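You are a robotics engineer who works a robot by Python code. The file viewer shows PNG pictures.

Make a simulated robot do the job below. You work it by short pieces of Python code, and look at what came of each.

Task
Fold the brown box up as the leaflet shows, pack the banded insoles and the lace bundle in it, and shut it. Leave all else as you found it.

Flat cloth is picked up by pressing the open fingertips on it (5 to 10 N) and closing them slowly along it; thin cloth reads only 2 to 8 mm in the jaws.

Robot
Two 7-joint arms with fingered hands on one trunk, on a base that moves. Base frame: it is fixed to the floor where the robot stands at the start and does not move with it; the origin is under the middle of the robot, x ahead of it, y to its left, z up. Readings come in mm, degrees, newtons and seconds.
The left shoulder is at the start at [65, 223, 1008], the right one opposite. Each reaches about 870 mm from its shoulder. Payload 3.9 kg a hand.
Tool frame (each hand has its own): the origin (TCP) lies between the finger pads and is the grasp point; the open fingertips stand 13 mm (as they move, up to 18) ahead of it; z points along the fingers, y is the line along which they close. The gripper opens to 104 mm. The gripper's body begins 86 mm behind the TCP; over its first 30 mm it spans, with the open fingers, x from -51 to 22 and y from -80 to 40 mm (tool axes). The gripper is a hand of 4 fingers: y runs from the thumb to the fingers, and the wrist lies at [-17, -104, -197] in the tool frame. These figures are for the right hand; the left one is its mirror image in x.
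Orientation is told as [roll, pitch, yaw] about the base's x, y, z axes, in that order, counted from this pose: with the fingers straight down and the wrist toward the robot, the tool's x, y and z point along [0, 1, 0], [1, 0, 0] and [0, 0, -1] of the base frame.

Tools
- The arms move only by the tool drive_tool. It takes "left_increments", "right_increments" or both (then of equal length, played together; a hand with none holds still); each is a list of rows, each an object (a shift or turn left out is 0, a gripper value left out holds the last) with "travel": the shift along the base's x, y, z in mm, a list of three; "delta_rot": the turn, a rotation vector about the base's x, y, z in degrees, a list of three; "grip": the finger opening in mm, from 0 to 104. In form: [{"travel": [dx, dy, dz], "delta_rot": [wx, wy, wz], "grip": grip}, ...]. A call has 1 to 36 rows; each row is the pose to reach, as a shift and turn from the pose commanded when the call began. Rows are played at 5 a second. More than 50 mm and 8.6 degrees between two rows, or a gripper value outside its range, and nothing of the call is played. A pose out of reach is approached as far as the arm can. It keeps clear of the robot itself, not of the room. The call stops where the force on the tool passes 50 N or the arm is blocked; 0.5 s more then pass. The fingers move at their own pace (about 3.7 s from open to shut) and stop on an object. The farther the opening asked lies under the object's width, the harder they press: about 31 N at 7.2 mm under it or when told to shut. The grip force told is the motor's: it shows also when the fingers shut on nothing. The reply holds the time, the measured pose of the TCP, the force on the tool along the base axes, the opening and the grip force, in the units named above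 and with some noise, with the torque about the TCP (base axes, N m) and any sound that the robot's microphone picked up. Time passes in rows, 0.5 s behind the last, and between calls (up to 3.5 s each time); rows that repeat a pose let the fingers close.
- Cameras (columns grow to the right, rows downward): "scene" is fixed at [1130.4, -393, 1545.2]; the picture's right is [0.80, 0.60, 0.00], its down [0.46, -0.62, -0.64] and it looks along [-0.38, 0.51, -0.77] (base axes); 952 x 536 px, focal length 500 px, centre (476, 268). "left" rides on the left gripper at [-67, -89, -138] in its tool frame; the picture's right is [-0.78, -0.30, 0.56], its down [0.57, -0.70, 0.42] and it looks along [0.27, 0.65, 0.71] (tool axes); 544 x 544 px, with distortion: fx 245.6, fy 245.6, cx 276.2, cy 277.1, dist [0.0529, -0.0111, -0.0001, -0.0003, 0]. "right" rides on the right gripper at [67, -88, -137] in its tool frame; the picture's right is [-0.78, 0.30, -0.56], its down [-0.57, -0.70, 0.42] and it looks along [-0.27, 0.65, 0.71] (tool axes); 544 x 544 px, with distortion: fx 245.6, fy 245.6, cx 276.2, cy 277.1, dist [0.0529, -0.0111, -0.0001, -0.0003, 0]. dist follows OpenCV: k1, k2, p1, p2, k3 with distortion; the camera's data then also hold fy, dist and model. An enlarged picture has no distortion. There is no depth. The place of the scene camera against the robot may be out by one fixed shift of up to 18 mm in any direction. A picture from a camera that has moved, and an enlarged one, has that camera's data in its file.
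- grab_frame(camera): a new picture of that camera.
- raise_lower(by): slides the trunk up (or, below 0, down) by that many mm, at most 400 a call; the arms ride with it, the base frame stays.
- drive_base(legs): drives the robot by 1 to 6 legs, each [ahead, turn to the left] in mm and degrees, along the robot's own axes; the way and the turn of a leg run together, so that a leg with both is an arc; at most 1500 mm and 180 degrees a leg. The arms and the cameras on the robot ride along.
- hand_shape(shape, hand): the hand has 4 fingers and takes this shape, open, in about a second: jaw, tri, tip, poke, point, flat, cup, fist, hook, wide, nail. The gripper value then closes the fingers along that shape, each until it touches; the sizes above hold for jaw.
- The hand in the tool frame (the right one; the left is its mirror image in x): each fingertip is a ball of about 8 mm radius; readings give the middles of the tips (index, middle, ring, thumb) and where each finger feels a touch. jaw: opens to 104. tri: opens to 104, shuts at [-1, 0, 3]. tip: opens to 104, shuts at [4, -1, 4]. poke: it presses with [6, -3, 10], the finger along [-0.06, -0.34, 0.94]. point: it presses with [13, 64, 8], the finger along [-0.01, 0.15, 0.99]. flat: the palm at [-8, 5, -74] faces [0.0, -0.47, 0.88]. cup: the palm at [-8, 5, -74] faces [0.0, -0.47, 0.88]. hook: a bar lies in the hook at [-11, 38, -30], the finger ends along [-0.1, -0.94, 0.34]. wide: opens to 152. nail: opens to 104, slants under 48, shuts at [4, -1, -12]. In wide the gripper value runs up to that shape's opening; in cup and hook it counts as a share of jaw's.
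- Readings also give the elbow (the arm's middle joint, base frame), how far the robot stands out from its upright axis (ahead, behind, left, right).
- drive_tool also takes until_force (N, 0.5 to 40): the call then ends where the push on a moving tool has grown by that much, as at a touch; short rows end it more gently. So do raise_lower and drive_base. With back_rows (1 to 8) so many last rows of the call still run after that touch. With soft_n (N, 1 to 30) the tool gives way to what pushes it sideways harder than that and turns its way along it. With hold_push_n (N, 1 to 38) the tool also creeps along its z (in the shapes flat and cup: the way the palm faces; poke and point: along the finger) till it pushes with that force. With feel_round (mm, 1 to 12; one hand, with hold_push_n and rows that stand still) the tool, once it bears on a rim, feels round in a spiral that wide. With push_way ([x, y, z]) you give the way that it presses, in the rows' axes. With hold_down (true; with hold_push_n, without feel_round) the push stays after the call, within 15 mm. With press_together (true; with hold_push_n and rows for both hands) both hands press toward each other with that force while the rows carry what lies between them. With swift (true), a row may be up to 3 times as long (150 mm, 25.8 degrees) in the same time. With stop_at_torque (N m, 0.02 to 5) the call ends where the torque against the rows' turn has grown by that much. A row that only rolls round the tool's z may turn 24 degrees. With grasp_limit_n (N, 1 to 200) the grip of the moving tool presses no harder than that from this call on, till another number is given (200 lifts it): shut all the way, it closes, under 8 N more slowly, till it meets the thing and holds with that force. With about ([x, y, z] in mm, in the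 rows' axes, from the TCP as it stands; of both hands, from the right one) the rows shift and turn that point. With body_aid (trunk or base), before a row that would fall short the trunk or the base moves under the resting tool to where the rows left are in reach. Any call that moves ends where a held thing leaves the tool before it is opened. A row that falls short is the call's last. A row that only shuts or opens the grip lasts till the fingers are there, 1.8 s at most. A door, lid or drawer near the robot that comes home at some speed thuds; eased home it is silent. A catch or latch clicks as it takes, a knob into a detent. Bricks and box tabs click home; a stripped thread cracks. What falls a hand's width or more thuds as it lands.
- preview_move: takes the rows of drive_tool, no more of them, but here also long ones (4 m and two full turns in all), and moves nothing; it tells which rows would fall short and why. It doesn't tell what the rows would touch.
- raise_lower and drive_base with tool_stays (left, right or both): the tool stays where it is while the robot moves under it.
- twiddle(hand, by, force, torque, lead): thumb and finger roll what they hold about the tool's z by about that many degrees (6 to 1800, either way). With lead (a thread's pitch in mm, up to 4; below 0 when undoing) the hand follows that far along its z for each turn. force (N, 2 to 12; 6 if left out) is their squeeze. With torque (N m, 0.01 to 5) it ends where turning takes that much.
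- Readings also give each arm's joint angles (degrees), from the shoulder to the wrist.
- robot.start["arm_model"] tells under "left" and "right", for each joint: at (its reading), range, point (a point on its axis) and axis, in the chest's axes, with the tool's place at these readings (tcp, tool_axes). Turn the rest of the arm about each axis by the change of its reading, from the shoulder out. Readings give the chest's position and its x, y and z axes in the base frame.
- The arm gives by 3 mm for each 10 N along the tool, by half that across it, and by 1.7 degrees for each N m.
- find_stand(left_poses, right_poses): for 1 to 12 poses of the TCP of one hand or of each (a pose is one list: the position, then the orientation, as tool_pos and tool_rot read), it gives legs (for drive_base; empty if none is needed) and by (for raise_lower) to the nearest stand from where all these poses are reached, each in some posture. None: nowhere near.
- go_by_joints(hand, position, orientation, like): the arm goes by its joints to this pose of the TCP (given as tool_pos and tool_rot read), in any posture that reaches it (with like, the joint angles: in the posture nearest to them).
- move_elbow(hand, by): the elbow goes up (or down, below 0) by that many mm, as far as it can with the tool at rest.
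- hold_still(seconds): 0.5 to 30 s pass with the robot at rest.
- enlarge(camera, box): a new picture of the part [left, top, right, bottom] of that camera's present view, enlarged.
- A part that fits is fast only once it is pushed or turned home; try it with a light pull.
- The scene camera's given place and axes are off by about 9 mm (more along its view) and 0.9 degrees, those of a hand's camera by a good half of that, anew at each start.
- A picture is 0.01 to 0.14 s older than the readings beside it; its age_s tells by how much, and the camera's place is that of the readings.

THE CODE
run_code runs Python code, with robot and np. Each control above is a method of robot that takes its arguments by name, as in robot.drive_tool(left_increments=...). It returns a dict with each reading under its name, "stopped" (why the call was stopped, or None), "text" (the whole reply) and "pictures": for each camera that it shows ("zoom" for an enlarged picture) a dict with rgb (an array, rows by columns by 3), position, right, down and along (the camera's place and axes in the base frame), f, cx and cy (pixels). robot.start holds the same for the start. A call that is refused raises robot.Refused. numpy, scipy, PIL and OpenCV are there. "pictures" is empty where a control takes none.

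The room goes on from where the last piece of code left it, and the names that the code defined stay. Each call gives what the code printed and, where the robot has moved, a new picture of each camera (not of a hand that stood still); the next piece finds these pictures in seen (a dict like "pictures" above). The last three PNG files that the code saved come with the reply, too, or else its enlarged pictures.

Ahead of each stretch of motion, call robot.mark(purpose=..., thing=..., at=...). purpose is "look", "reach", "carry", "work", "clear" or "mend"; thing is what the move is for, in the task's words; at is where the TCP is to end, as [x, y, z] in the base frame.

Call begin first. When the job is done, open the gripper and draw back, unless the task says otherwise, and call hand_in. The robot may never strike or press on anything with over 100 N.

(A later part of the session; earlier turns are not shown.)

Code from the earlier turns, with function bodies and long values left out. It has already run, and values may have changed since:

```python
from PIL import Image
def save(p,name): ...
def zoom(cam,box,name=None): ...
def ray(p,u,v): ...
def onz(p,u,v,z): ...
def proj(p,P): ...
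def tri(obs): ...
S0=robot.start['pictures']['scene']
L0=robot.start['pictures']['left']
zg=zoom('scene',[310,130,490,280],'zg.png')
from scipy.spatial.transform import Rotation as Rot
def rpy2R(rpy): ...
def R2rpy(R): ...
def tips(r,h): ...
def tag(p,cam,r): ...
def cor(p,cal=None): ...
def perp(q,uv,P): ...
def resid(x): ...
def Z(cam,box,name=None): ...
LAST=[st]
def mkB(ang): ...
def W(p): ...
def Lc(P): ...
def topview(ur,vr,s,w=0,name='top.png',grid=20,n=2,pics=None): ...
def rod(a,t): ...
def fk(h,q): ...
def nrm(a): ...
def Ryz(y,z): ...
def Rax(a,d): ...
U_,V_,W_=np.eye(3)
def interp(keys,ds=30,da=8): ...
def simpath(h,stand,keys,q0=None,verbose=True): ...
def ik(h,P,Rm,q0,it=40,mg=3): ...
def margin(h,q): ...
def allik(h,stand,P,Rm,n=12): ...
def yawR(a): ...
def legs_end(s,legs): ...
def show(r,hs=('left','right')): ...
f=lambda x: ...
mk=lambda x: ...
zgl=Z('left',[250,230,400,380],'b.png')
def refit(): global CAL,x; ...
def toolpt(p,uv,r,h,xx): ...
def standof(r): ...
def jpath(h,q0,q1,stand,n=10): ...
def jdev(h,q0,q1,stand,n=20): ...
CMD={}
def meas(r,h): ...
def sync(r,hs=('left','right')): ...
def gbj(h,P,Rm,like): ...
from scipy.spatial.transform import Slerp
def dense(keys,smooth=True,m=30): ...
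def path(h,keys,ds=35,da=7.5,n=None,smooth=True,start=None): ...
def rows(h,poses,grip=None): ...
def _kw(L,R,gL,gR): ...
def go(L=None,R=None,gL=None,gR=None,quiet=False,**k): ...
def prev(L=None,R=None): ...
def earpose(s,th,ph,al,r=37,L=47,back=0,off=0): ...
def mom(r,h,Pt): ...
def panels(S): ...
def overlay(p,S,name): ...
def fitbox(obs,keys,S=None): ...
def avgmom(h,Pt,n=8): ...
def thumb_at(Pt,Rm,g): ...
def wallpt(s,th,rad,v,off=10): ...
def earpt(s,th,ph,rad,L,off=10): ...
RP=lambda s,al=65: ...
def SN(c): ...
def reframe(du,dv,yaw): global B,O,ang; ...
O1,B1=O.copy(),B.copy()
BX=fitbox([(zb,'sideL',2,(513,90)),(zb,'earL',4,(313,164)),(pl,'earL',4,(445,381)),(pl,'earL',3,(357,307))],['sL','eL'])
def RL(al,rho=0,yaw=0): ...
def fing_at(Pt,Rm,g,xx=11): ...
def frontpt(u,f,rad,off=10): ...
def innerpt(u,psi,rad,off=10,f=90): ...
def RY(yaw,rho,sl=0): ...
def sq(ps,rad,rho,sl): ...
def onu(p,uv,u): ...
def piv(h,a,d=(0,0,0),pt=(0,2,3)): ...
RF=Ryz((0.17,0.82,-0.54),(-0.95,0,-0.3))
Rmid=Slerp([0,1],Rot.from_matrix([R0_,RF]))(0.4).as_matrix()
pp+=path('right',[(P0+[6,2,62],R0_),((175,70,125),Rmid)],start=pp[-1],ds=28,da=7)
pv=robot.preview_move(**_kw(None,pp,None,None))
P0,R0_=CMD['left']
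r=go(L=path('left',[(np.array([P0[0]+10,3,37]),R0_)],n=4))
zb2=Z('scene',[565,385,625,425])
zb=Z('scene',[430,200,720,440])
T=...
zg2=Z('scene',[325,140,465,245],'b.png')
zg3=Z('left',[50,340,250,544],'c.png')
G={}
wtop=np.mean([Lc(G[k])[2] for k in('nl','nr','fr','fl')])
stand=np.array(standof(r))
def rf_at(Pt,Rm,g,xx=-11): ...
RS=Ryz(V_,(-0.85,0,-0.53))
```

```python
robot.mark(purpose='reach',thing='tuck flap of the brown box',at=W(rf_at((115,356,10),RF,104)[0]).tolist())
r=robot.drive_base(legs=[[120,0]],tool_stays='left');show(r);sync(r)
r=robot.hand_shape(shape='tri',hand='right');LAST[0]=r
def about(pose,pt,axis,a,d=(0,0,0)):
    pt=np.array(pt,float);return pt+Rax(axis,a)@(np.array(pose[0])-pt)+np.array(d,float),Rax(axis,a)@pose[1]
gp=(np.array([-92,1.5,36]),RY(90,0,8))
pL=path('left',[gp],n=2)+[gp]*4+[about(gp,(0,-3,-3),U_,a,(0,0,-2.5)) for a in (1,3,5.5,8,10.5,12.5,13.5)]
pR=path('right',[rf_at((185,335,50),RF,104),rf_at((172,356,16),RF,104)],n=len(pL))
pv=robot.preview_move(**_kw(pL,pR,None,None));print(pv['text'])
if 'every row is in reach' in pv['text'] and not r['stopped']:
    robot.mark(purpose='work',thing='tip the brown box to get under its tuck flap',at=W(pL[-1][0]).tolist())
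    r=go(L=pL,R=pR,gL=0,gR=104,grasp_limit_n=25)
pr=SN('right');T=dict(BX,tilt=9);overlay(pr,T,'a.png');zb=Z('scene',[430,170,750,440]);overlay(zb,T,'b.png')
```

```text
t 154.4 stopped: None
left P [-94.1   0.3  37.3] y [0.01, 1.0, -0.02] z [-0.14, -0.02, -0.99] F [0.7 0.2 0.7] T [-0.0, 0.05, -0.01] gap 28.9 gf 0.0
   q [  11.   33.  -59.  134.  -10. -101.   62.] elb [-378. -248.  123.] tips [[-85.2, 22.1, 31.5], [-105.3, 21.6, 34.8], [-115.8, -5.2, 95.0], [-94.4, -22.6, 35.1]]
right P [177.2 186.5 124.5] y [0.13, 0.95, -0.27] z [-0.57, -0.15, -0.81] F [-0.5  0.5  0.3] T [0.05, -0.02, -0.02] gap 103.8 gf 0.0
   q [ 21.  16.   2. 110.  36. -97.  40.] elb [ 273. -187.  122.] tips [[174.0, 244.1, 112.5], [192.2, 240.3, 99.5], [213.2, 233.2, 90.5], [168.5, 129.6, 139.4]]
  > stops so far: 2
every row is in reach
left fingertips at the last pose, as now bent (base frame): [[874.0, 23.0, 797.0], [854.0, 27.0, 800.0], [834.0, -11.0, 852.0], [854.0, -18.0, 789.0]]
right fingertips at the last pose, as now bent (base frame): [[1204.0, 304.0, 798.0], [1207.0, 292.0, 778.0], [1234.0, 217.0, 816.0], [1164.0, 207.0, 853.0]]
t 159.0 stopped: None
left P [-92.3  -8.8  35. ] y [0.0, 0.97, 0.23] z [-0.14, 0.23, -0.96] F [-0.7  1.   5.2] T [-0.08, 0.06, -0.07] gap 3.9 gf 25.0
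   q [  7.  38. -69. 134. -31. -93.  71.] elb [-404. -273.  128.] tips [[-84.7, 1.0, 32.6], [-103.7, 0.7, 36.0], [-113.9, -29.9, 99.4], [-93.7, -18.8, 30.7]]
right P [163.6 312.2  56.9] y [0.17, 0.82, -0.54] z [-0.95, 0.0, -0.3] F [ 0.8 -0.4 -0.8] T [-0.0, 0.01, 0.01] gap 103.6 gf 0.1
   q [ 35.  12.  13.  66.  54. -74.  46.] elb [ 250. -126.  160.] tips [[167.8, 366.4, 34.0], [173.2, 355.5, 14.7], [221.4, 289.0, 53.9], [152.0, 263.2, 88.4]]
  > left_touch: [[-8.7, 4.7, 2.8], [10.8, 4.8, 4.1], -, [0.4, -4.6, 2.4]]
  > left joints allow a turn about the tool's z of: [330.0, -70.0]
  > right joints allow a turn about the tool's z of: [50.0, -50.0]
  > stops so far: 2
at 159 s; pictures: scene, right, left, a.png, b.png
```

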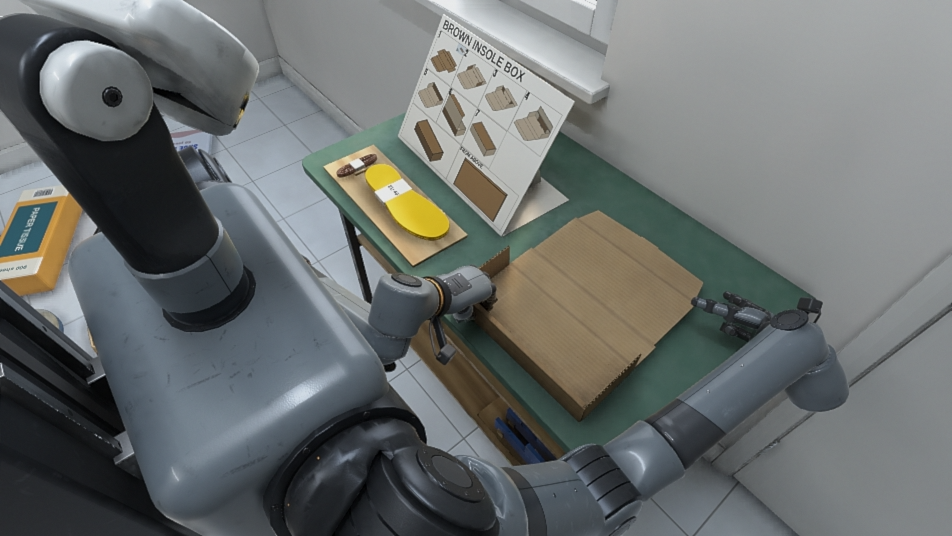

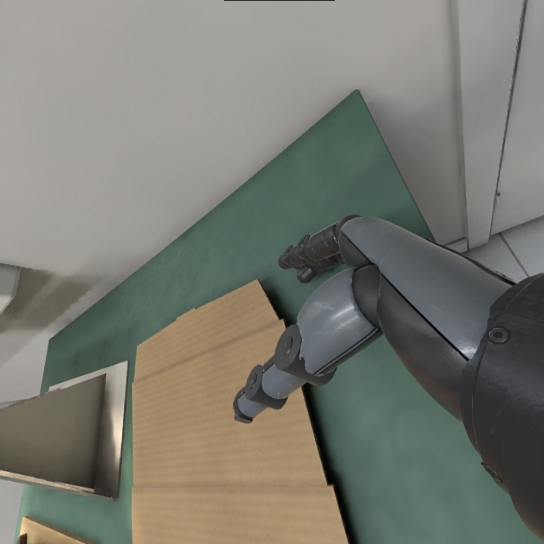

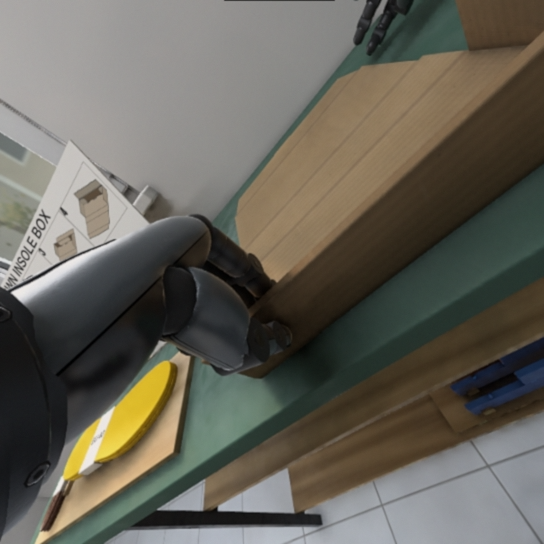

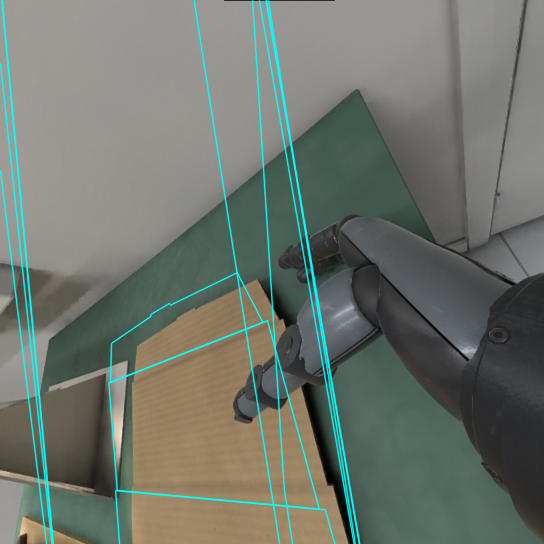

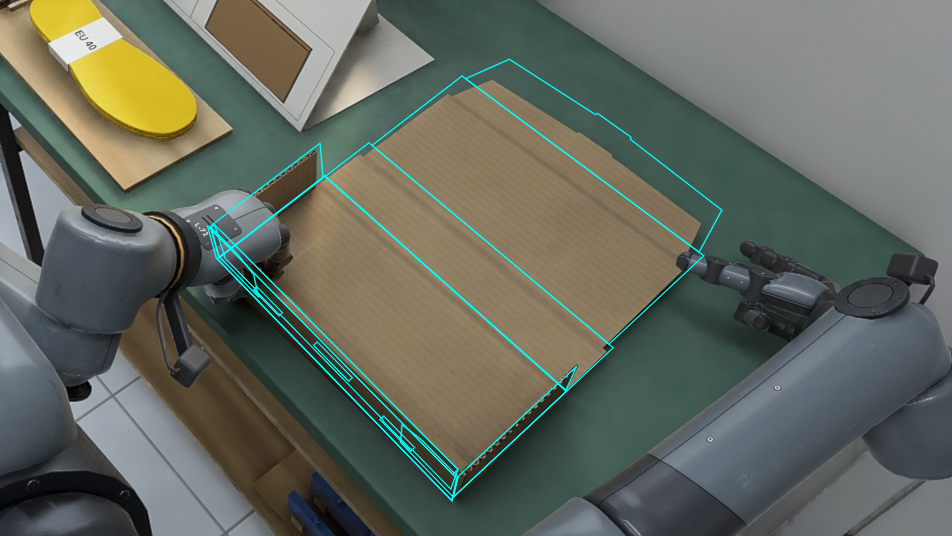

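```python
T=fitbox([(zb,'sideL',2,(316,149)),(zb,'sideR',2,(576,367)),(zb,'tuck',7,(492,80)),(zb,'tuck',2,(699,221)),(zb,'lid',3,(446,95)),(zb,'back',3,(362,149)),(zb,'back',2,(608,347)),(zb,'front',1,(453,497)),(pr,'tuck',2,(258,280)),(pr,'lid',2,(283,320)),(pr,'back',2,(333,486))],['du','dv','yaw','tilt','b','l'],T)
print(panels(T)['tuck'][[1,2]])
```

```text
{'du': 0.4, 'dv': -1.2, 'yaw': 1.7, 'tilt': 3.0, 'b': 2.8, 'l': -3.9} res [ 1.5  0.3  0.7 -3.3  0.8  1.   0.9  4.1  2.2 -0.6 -1.8  3.6 -2.6  3.1  1.6  1.7 -1.8 -1.1 -2.1 -1.1 -5.5  1.2]
[[132.9 324.6  15.7]
 [117.9 374.9  17.4]]
at 159 s; pictures: none, as the robot has not moved
```

```python
r=go(L=[about(gp,(0,-3,-3),U_,a,(0,0,-2.5)) for a in (15,17.5,20,22,23)])
pr=SN('right');T.update(tilt=8,b=0,l=0);overlay(pr,T,'a.png');zb=Z('scene',[430,170,750,440]);overlay(zb,T,'b.png')
```

```text
t 161.2 stopped: None
left P [-92.9 -13.9  33.7] y [-0.0, 0.92, 0.38] z [-0.14, 0.38, -0.91] F [ 0.4 -1.   0.1] T [-0.11, -0.02, -0.03] gap 3.2 gf 25.1
   q [  5.  40. -74. 131. -44. -89.  78.] elb [-411. -282.  135.] tips [[-85.4, -3.8, 32.9], [-104.4, -4.8, 36.2], [-113.5, -44.3, 93.9], [-94.3, -23.1, 27.9]]
right P [163.5 312.4  56.8] y [0.17, 0.82, -0.54] z [-0.95, 0.0, -0.3] F [ 0.2 -0.8  0.3] T [-0.03, -0.03, -0.01] gap 103.6 gf 0.0
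   q [ 35.  12.  13.  66.  54. -74.  46.] elb [ 250. -126.  160.] tips [[167.7, 366.6, 33.9], [173.2, 355.7, 14.6], [221.4, 289.2, 53.8], [152.0, 263.4, 88.3]]
  > left_touch: [[-7.7, 4.7, 1.9], [11.4, 4.2, 3.3], -, [1.1, -5.7, 4.3]]
  > left joints allow a turn about the tool's z of: [60.0, -80.0]
  > stops so far: 2
at 161 s; pictures: scene, left, a.png, b.png
```

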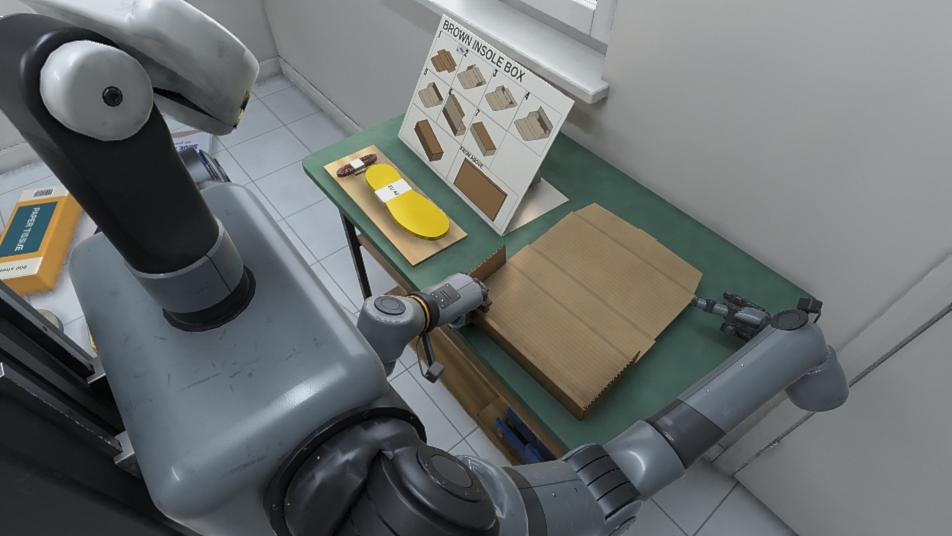

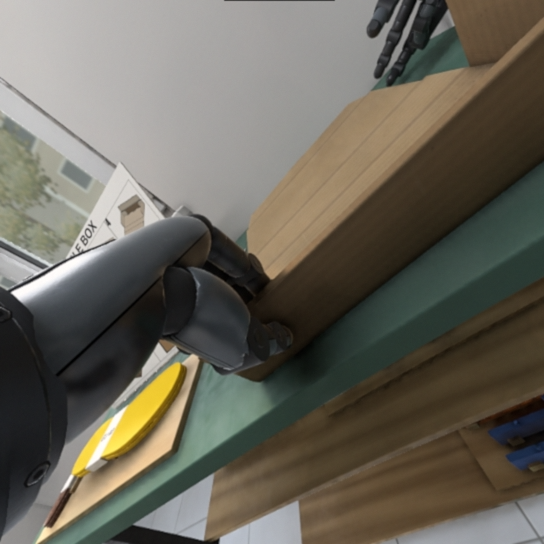

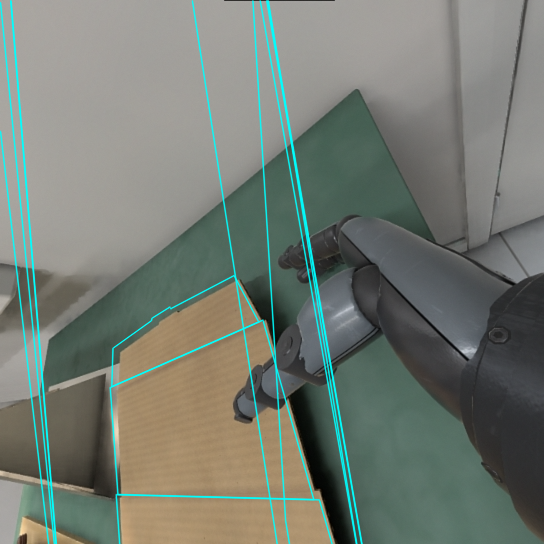

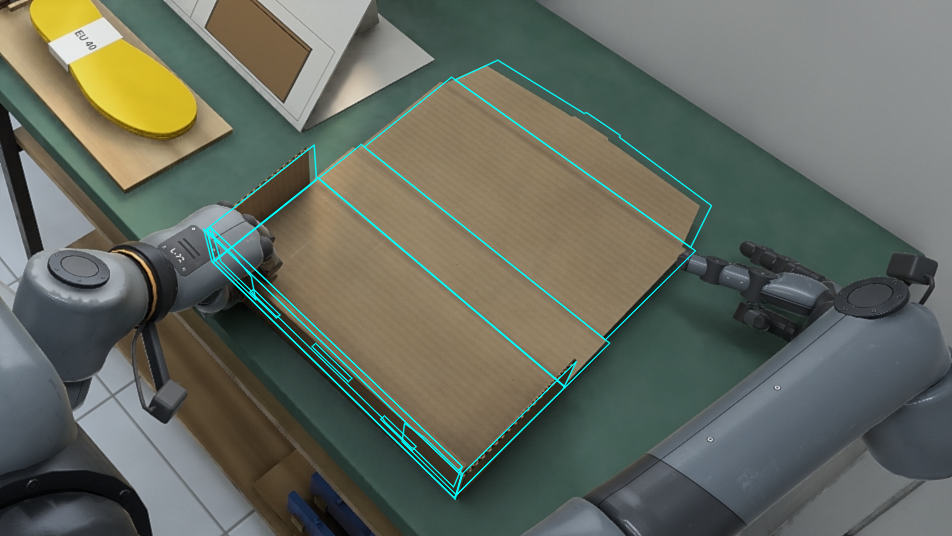

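```python
T=fitbox([(zb,'sideL',2,(310,145)),(zb,'sideR',2,(574,361)),(zb,'tuck',7,(487,66)),(zb,'tuck',2,(699,206)),(zb,'lid',3,(441,81)),(zb,'back',3,(356,146)),(zb,'back',2,(605,338)),(zb,'front',1,(454,494)),(pr,'tuck',2,(240,278)),(pr,'lid',2,(267,321)),(pr,'back',2,(318,490)),(pr,'tuck',7,(121,350))],['du','dv','dw','roll','yaw','tilt','b','l'],T)
print(panels(T)['tuck'][[1,2]],panels(T)['lid'][[1,2]])
```

```text
{'du': -1.3, 'dv': -1.9, 'dw': -0.3, 'roll': 0.5, 'yaw': 2.7, 'tilt': 5.6, 'b': 3.0, 'l': -3.8} res [ 0.5  0.8 -0.  -2.3  0.7 -0.2 -0.1  2.6  1.6  0.5 -1.4 -0.9 -1.   2.8  0.6  2.1 -0.7  0.7 -1.7 -1.3 -2.1 -0.4 -0.4 -0. ]
[[125.3 325.3  29.9]
 [109.4 375.1  34.2]] [[136.4 198.5  19.1]
 [130.3 325.6  29.8]]
at 161 s; pictures: none, as the robot has not moved
```

```python
RF2=Rax(W_,-10)@Rax(U_,-13)@RF
pL=[about(gp,(0,-3,-3),U_,a,(0,0,-3.5)) for a in (24.5,27,29,30)]
pR=path('right',[rf_at((150,350,9),RF2,104)],n=4);pR+=path('right',[rf_at((97,353,8),RF2,104)],n=5,start=pR[-1])
pv=robot.preview_move(**_kw(pL,pR,None,None));print(pv['text'])
if 'every row is in reach' in pv['text']:
    r=go(L=pL,R=pR)
pr=SN('right');T.update(tilt=8);overlay(pr,T,'a.png');zb=Z('scene',[430,170,750,440]);overlay(zb,T,'b.png');za=Z('right',[180,200,380,400],'c.png')
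```

```text
every row is in reach
left fingertips at the last pose, as now bent (base frame): [[867.0, 1.0, 793.0], [848.0, 4.0, 796.0], [828.0, -38.0, 850.0], [854.0, -15.0, 786.0]]
right fingertips at the last pose, as now bent (base frame): [[1135.0, 323.0, 787.0], [1133.0, 307.0, 770.0], [1155.0, 237.0, 823.0], [1084.0, 249.0, 864.0]]
t 163.5 stopped: None
left P [-92.8 -19.3  31.4] y [0.0, 0.87, 0.5] z [-0.14, 0.5, -0.86] F [-1.1  0.1  3.1] T [-0.11, 0.04, 0.0] gap 3.8 gf 25.1
   q [  5.  42. -77. 128. -54. -88.  84.] elb [-418. -284.  138.] tips [[-85.3, -9.3, 31.9], [-104.3, -12.3, 33.4], [-113.6, -57.2, 87.1], [-92.8, -27.3, 24.7]]
right P [ 84.1 321.8  60.1] y [0.29, 0.64, -0.71] z [-0.95, 0.1, -0.29] F [-0.5  0.1  0.7] T [0.01, 0.0, 0.0] gap 103.6 gf 0.0
   q [ 35.  12.  -4.  72.  49. -68.  78.] elb [ 241. -129.  156.] tips [[96.5, 367.9, 25.5], [99.2, 352.2, 9.2], [137.1, 288.8, 62.3], [65.7, 283.8, 101.9]]
  > left_touch: [[-8.2, 4.5, 1.0], [9.6, 4.4, 2.6], -, [1.3, -6.2, 4.4]]
  > left joints allow a turn about the tool's z of: [150.0, -90.0]
  > right joints allow a turn about the tool's z of: [50.0, -80.0]
  > stops so far: 2
at 163 s; pictures: scene, right, left, a.png, b.png, c.png
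```

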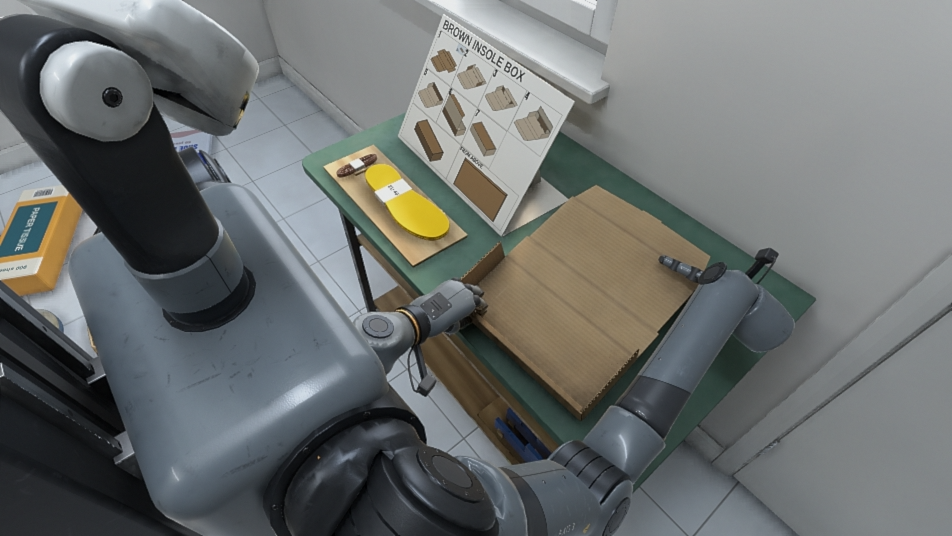

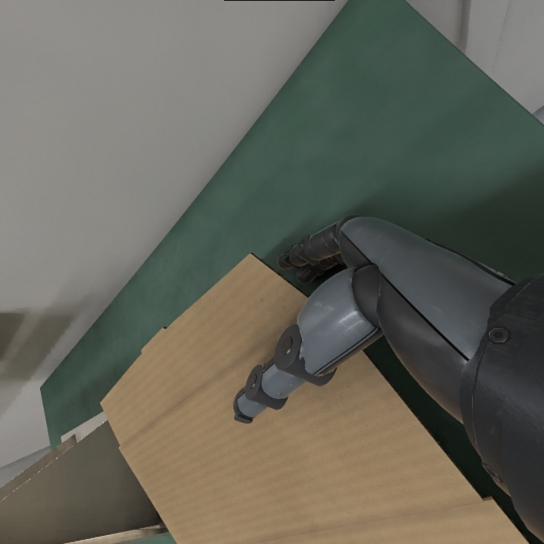

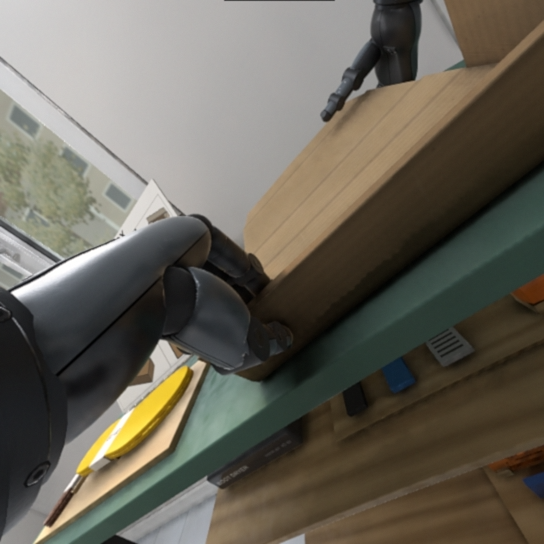

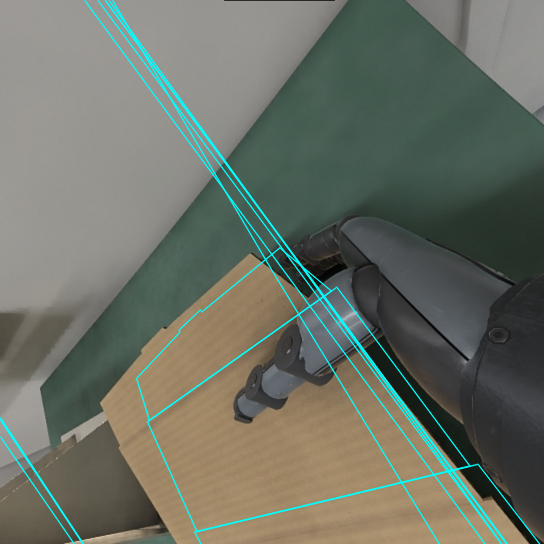

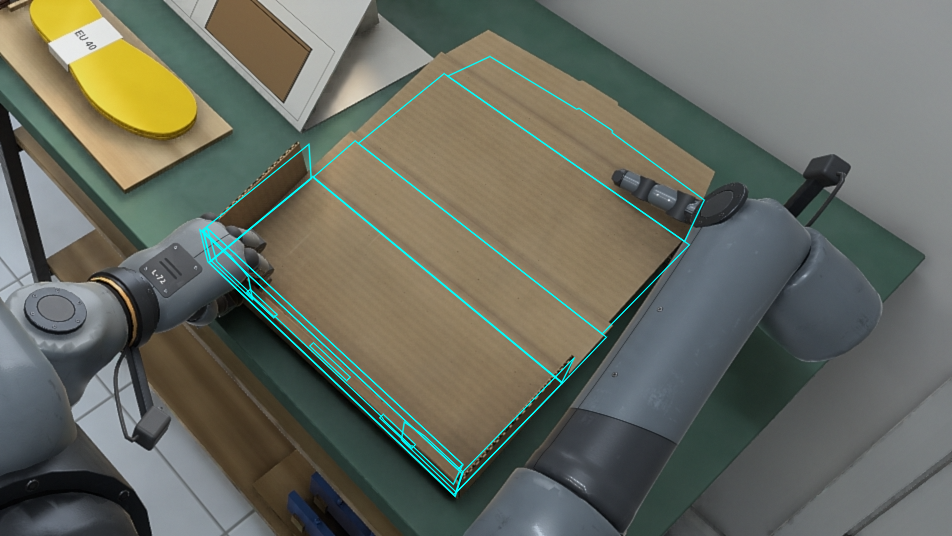

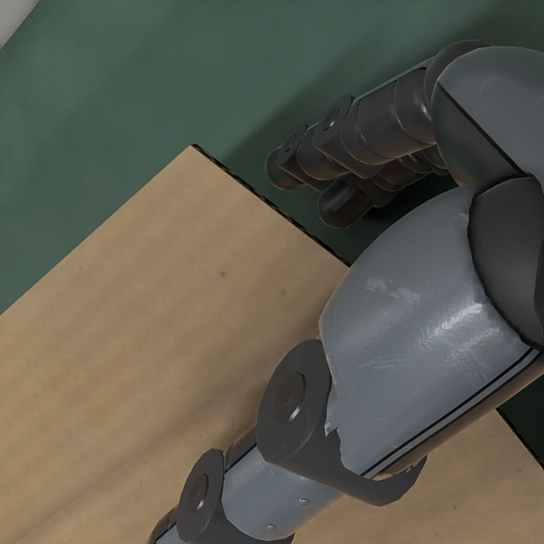

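```python
T=fitbox([(zb,'sideL',2,(298,143)),(zb,'sideR',2,(572,356)),(zb,'tuck',7,(488,30)),(zb,'tuck',2,(714,174)),(zb,'lid',3,(440,52)),(zb,'back',3,(350,131)),(zb,'back',2,(607,324)),(zb,'front',1,(454,491)),(pr,'tuck',2,(251,254)),(pr,'lid',3,(119,449)),(pr,'back',2,(491,497)),(pr,'tuck',7,(101,403))],['du','dv','dw','roll','yaw','tilt','b','l'],T)
print(panels(T)['tuck'][[1,2]],panels(T)['lid'][[1,2,3]])
```

```text
{'du': 0.0, 'dv': -4.9, 'dw': 2.3, 'roll': 0.3, 'yaw': 3.3, 'tilt': 13.0, 'b': 2.7, 'l': -1.6} res [ 2.1 -2.4 -0.7 -1.2  0.   1.1 -1.6  0.7  0.7  0.9  0.3  0.3  1.6  3.3  1.3  5.6 -1.5  0.9 -0.9 -1.3 -3.1  1.9 -1.2 -0.7]
[[123.7 316.   77.7]
 [107.4 364.3  90.1]] [[ 135.9  192.8   46.6]
 [ 128.7  316.3   77.7]
 [-164.8  299.1   79. ]]
at 163 s; pictures: none, as the robot has not moved
```

```python
P0,R0_=CMD['right']
r=go(R=path('right',[(P0+[4,13,12],R0_)],n=2),quiet=True)
r=robot.hand_shape(shape='jaw',hand='right');show(r,('right',))
gp2=about(gp,gp[0],W_,-2)
pL=[about(gp2,(0,-3,-3),U_,a,(0,0,-3)) for a in (28,24,20,16,12,9,7)]
r=go(L=pL,R=path('right',[(P0+[-4,13,12],R0_)],n=2))
pr=SN('right');T.update(tilt=5,dw=0,dv=-1,yaw=2);overlay(pr,T,'a.png');zb=Z('scene',[430,170,750,440]);overlay(zb,T,'b.png');za=Z('right',[180,200,380,400],'c.png')
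```

```text
t 165.3 stopped: None
right P [ 87.4 335.6  69.9] y [0.29, 0.64, -0.71] z [-0.95, 0.1, -0.29] F [-0.7 -0.1  0.1] T [0.03, -0.01, 0.01] gap 103.6 gf 0.0
   q [ 38.  13.  -4.  69.  50. -68.  77.] elb [ 243. -113.  167.] tips [[99.8, 381.7, 35.3], [102.5, 366.1, 19.0], [103.7, 342.6, 11.0], [69.1, 297.6, 111.7]]
  > left_touch: [[-7.9, 4.0, 2.1], [10.8, 3.0, 3.0], -, [-0.2, -5.9, 4.1]]
  > stops so far: 2
t 167.1 stopped: None
left P [-92.6  -3.4  34.1] y [0.04, 0.99, 0.12] z [-0.14, 0.13, -0.98] F [-0.2 -1.   0. ] T [0.01, -0.09, -0.01] gap 3.2 gf 25.3
   q [  9.  37. -65. 135. -21. -95.  66.] elb [-394. -257.  128.] tips [[-86.4, 4.5, 31.5], [-103.5, 2.2, 34.0], [-113.8, -15.7, 100.2], [-92.8, -16.1, 28.8]]
right P [ 80.9 336.1  71.3] y [0.29, 0.64, -0.71] z [-0.95, 0.1, -0.29] F [ 0.1  0.1 -0.3] T [0.0, -0.01, -0.02] gap 103.7 gf 0.1
   q [ 38.  12.  -4.  69.  49. -68.  78.] elb [ 240. -116.  167.] tips [[93.7, 383.2, 35.6], [96.0, 366.5, 20.4], [101.9, 347.6, 5.6], [62.6, 298.0, 113.1]]
  > left_touch: [[-8.3, 3.6, 3.3], [10.9, 1.5, 1.9], -, [0.7, -6.5, 3.1]]
  > right_touch: [[13.9, 50.3, -1.7], -, -, -]
  > left joints allow a turn about the tool's z of: [290.0, -60.0]
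  > right joints allow a turn about the tool's z of: [40.0, -80.0]
  > stops so far: 2
at 167 s; pictures: scene, right, left, a.png, b.png, c.png
```

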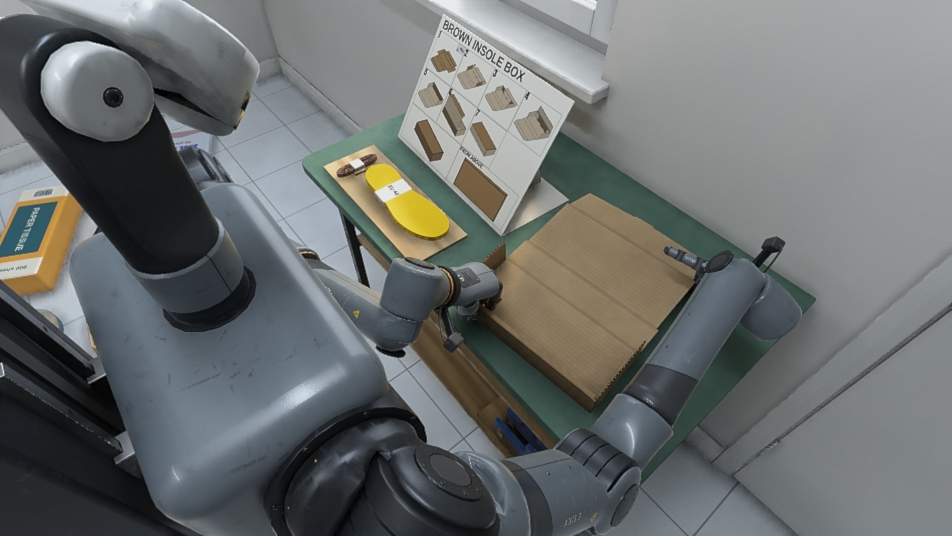

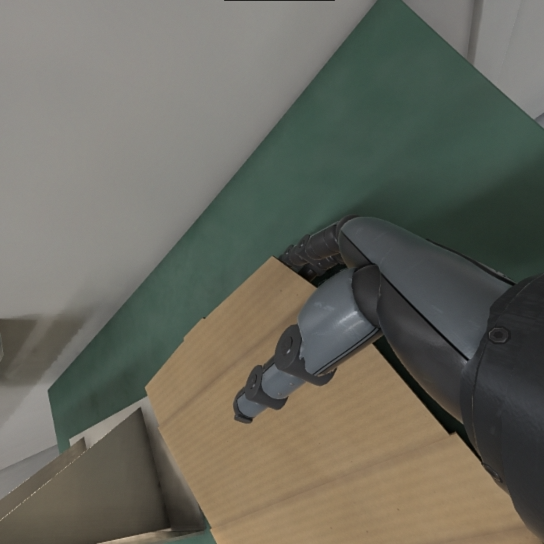

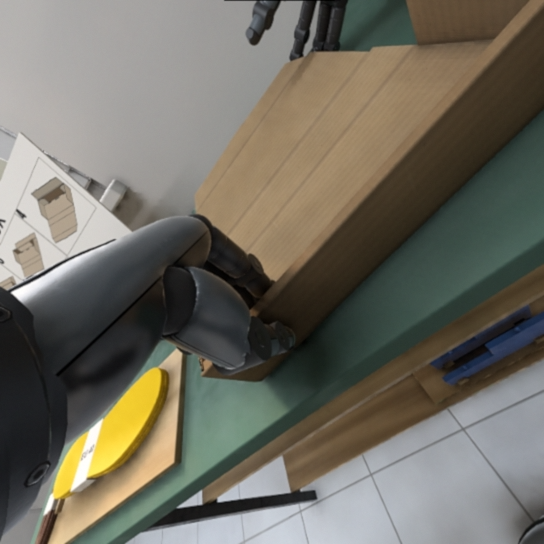

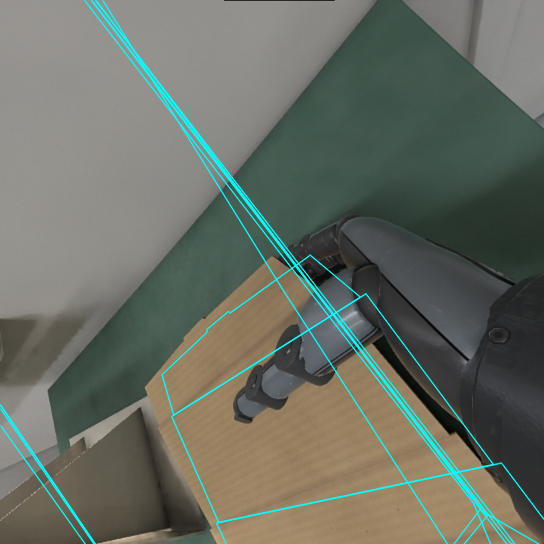

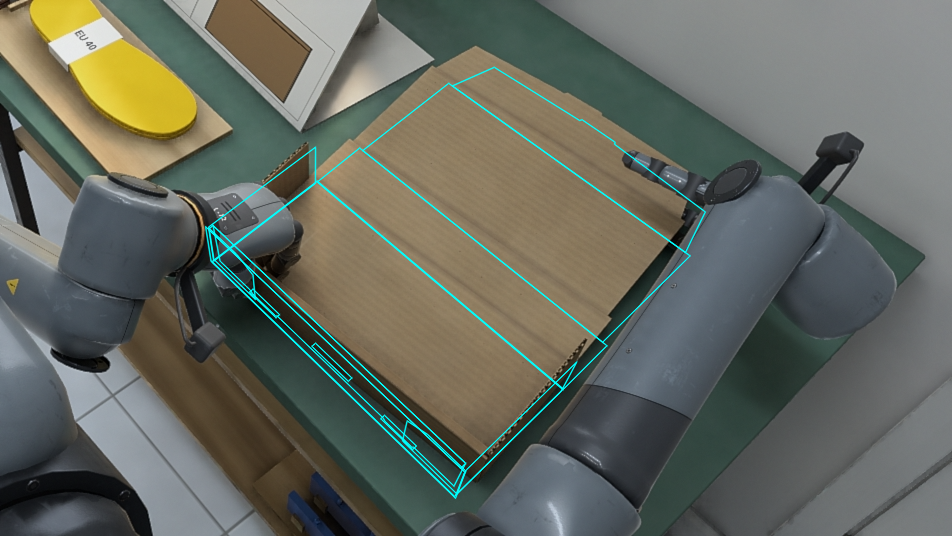

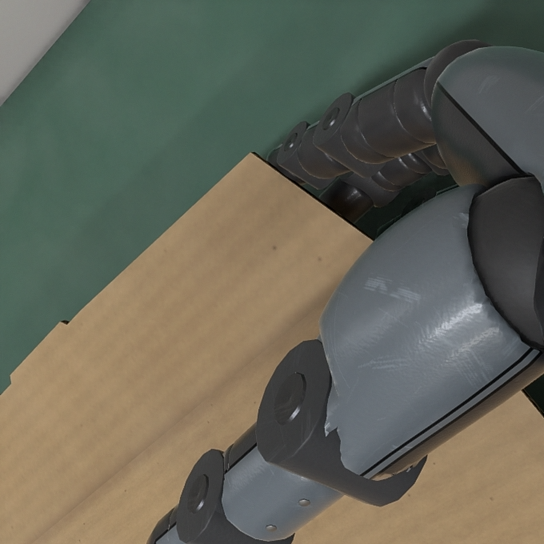

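```python
T.update(yaw=5,tilt=7)
T=fitbox([(zb,'sideL',2,(307,143)),(zb,'sideR',2,(585,340)),(zb,'tuck',7,(474,45)),(zb,'lid',3,(428,66)),(zb,'back',3,(349,139)),(zb,'back',2,(610,317)),(zb,'front',1,(474,479)),(pr,'tuck',2,(272,256)),(pr,'lid',3,(159,428)),(pr,'back',2,(457,433)),(pr,'tuck',7,(145,387))],['du','dv','dw','roll','yaw','tilt','b','l'],T)
print(panels(T)['tuck'][[1,2,7]],panels(T)['lid'][[1,2,3]],panels(T)['base'])
```

```text
{'du': 2.1, 'dv': 9.1, 'dw': 1.4, 'roll': 0.5, 'yaw': 6.6, 'tilt': 4.8, 'b': 5.7, 'l': -2.5} res [ 1.1 -0.4 -0.1 -1.2  0.6  2.7  2.9  1.2 -0.6  0.2 -0.8  2.4  1.5  2.6 -0.9  0.7 -2.   0.1 -3.5  2.  -0.5  0.1]
[[ 106.4  343.1   38.8]
 [  87.2  391.4   46. ]
 [-168.1  361.6   48. ]] [[ 125.9  218.2   21. ]
 [ 111.3  343.7   38.8]
 [-180.7  309.6   41.1]] [[-148.2  -10.     2.5]
 [ 152.8   25.2    0.1]
 [ 137.   160.8   11.6]
 [-163.9  125.6   14. ]]
at 167 s; pictures: none, as the robot has not moved
```

```python
reframe(T['du'],T['dv'],T['yaw']);T.update(du=0,dv=0,yaw=0)
P0,R0_=CMD['left'];pL=path('left',[(P0+[0,0,-8],R0_)],n=2)
Pr,Rr=CMD['right'];RF3=Rax(W_,4)@Rr
pR=[(Pr,Rr)]+path('right',[rf_at((112,362,21),RF3,104)],n=5)
pv=robot.preview_move(**_kw(pL,pR,None,None));print(pv['text'])
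if 'every row is in reach' in pv['text']:
    r=go(L=pL,R=pR)
pr=SN('right');T.update(tilt=3,dw=0,roll=0,b=4,l=-2);overlay(pr,T,'a.png');zb=Z('scene',[430,170,750,440]);overlay(zb,T,'b.png');za=Z('right',[180,200,380,400],'c.png')
```

```text
every row is in reach
left fingertips at the last pose, as now bent (base frame): [[870.0, 14.0, 786.0], [852.0, 16.0, 789.0], [838.0, 2.0, 856.0], [858.0, -5.0, 784.0]]
right fingertips at the last pose, as now bent (base frame): [[1116.0, 358.0, 799.0], [1115.0, 341.0, 783.0], [1119.0, 321.0, 769.0], [1071.0, 279.0, 877.0]]
t 169.1 stopped: None
left P [-95.4  -1.1  31.7] y [0.15, 0.98, 0.13] z [-0.12, 0.15, -0.98] F [-1.3  1.6 10.5] T [0.03, -0.11, 0.07] gap 3.8 gf 25.1
   q [  9.  37. -65. 134. -22. -94.  66.] elb [-426. -225.  130.] tips [[-88.2, 8.3, 29.8], [-105.6, 5.8, 31.6], [-118.1, -11.4, 97.6], [-97.2, -12.3, 27.0]]
right P [ 97.3 331.2  70.4] y [0.31, 0.63, -0.71] z [-0.95, 0.14, -0.29] F [ 0.3 -0.2  0. ] T [-0.03, 0.01, 0.01] gap 103.8 gf 0.1
   q [ 45.  12.  -5.  58.  53. -67.  72.] elb [ 213. -121.  192.] tips [[112.1, 377.8, 34.8], [113.7, 361.0, 19.6], [118.8, 342.0, 4.7], [77.3, 293.9, 112.1]]
  > left_touch: [[-7.6, 4.6, 2.9], [10.0, 0.2, 2.6], -, [0.8, -7.2, 3.6]]
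  > left joints allow a turn about the tool's z of: [290.0, -60.0]
  > right joints allow a turn about the tool's z of: [30.0, -70.0]
  > stops so far: 2
at 169 s; pictures: scene, right, a.png, b.png, c.png
```

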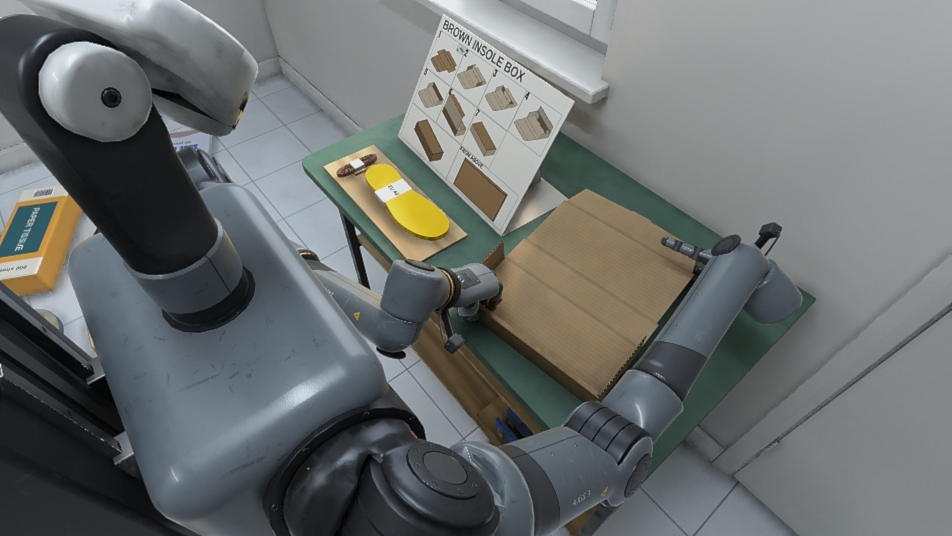

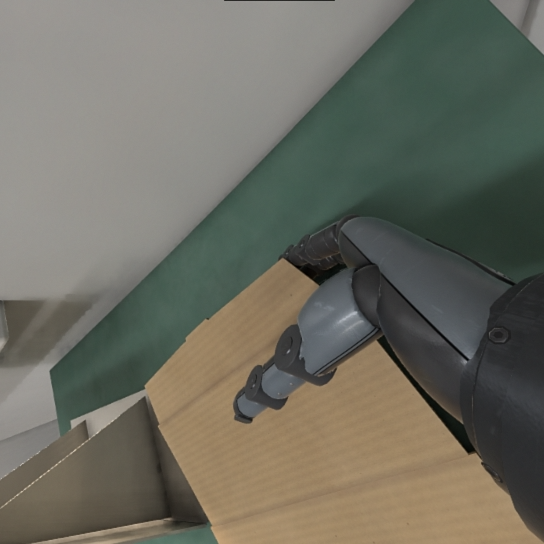

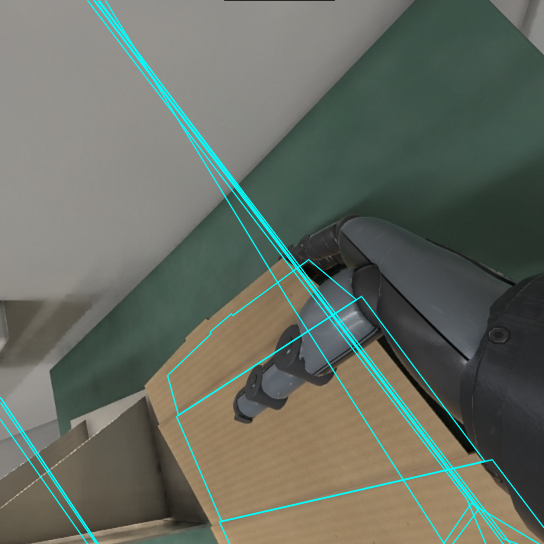

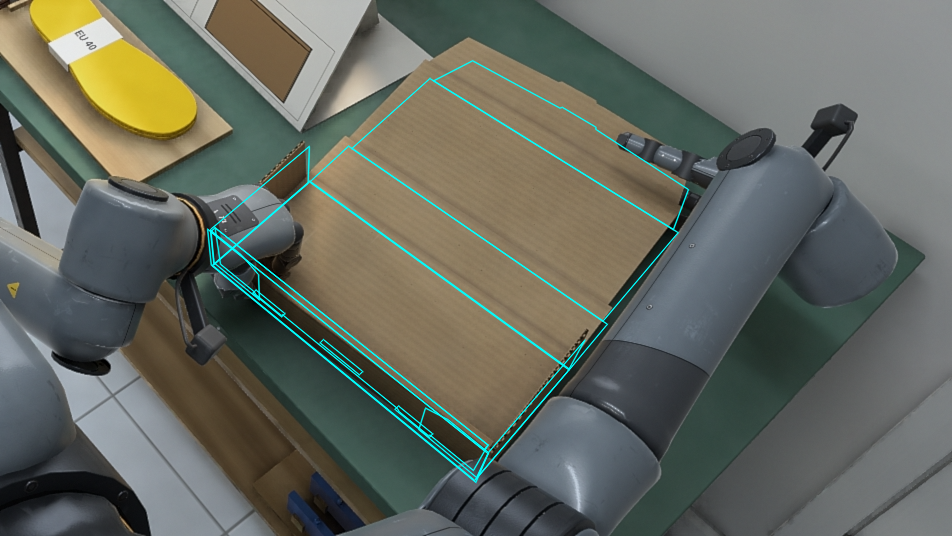

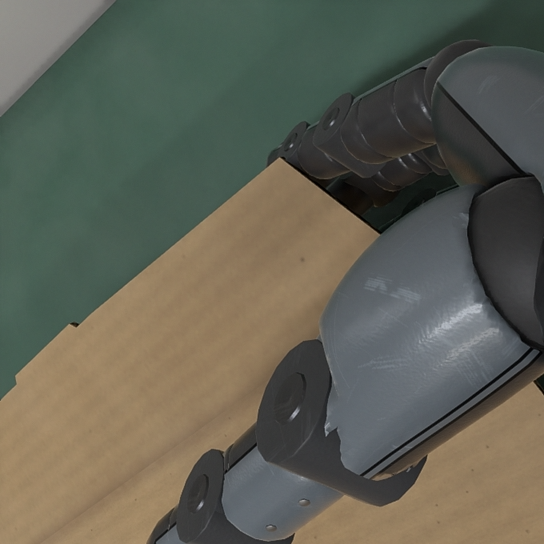

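```python
T.update(yaw=1,tilt=5)
T=fitbox([(zb,'sideL',2,(304,143)),(zb,'sideR',2,(586,332)),(zb,'tuck',7,(468,38)),(zb,'lid',3,(425,60)),(zb,'back',3,(346,136)),(zb,'back',2,(611,307)),(pr,'tuck',2,(283,258)),(pr,'lid',3,(159,427)),(pr,'back',2,(476,452)),(pr,'tuck',7,(145,386))],['du','dv','yaw','tilt','b','l'],T)
print(panels(T)['tuck'][[1,2,7]],panels(T)['lid'][[1,2,3]],panels(T)['base'])
print('leaflet',Lc(O1+B1@[-233,177,0]),Lc(O1+B1@[-223,370,0]))
```

```text
{'du': 1.2, 'dv': 5.5, 'yaw': 1.7, 'tilt': 5.4, 'b': 4.5, 'l': 0.3} res [ 2.  -1.3  2.1 -2.9  0.4  1.3  0.5  0.9 -0.3  1.5 -0.3  2.2 -0.9  0.9 -0.6  0.3 -1.   1.9 -0.   0.2]
[[ 133.8  328.4   44.5]
 [ 118.9  377.8   53.6]
 [-138.   370.3   53.6]] [[ 142.5  203.    21.6]
 [ 138.8  328.5   44.5]
 [-155.1  319.9   44.5]] [[-150.2   -0.4   -0.1]
 [ 152.7    8.4   -0.1]
 [ 148.7  144.7   12.9]
 [-154.2  135.9   12.9]]
leaflet [-205.9  180.9    0. ] [-174.2  371.5    0. ]
at 169 s; pictures: none, as the robot has not moved
```

```python
reframe(T['du'],T['dv'],T['yaw']);T.update(du=0,dv=0,yaw=0)
P0,R0_=CMD['left'];RLd=RY(84,-7,0)
pL=[(P0+[0,0,5],R0_),(P0+[0,0,10],R0_)]
tg=fing_at((0,245,56),RLd,84,0)
pL+=path('left',[(P0+[5,5,70],R0_),((-45,100,100),RY(84,-3,4)),tg],start=pL[-1],ds=30,n=14)
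pv=robot.preview_move(**_kw(pL+[fing_at((0,245,4),RLd,84,0)],None,None,None));print(pv['text'])
if 'every row is in reach' in pv['text']:
    robot.mark(purpose='reach',thing='lid of the brown box',at=W(fing_at((0,245,8),RLd,84,0)[0]).tolist())
    r=go(L=pL,gL=84);sync(r,('left',))
pr=SN('right');overlay(pr,T,'a.png');zb=Z('scene',[430,170,750,440]);overlay(zb,T,'b.png');za=Z('left',[220,30,470,280],'c.png')
```

```text
every row is in reach
left fingertips at the last pose, as now bent (base frame): [[981.0, 205.0, 774.0], [963.0, 206.0, 775.0], [944.0, 208.0, 842.0], [971.0, 185.0, 776.0]]
t 172.8 stopped: None
left P [ -5.1 195.   66.4] y [0.11, 0.99, -0.13] z [-0.02, -0.12, -0.99] F [ 0.  -0.1  0.6] T [0.01, -0.02, -0.01] gap 83.6 gf 0.0
   q [ 38.  14. -41.  93.  12. -92.  53.] elb [-287.  -84.  162.] tips [[11.9, 243.0, 55.6], [-11.3, 245.3, 56.2], [-34.1, 198.6, 121.0], [-10.4, 144.5, 70.1]]
right P [106.  323.2  70.2] y [0.33, 0.62, -0.71] z [-0.94, 0.17, -0.29] F [ 0.4  0.6 -0.3] T [-0.01, -0.01, -0.03] gap 103.8 gf 0.2
   q [ 45.  12.  -5.  59.  53. -67.  72.] elb [ 208. -133.  192.] tips [[122.3, 369.3, 34.6], [123.4, 352.5, 19.4], [127.8, 333.3, 4.5], [84.9, 286.6, 111.9]]
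  > left joints allow a turn about the tool's z of: [130.0, -50.0]
  > stops so far: 2
at 173 s; pictures: scene, left, a.png, b.png, c.png
```

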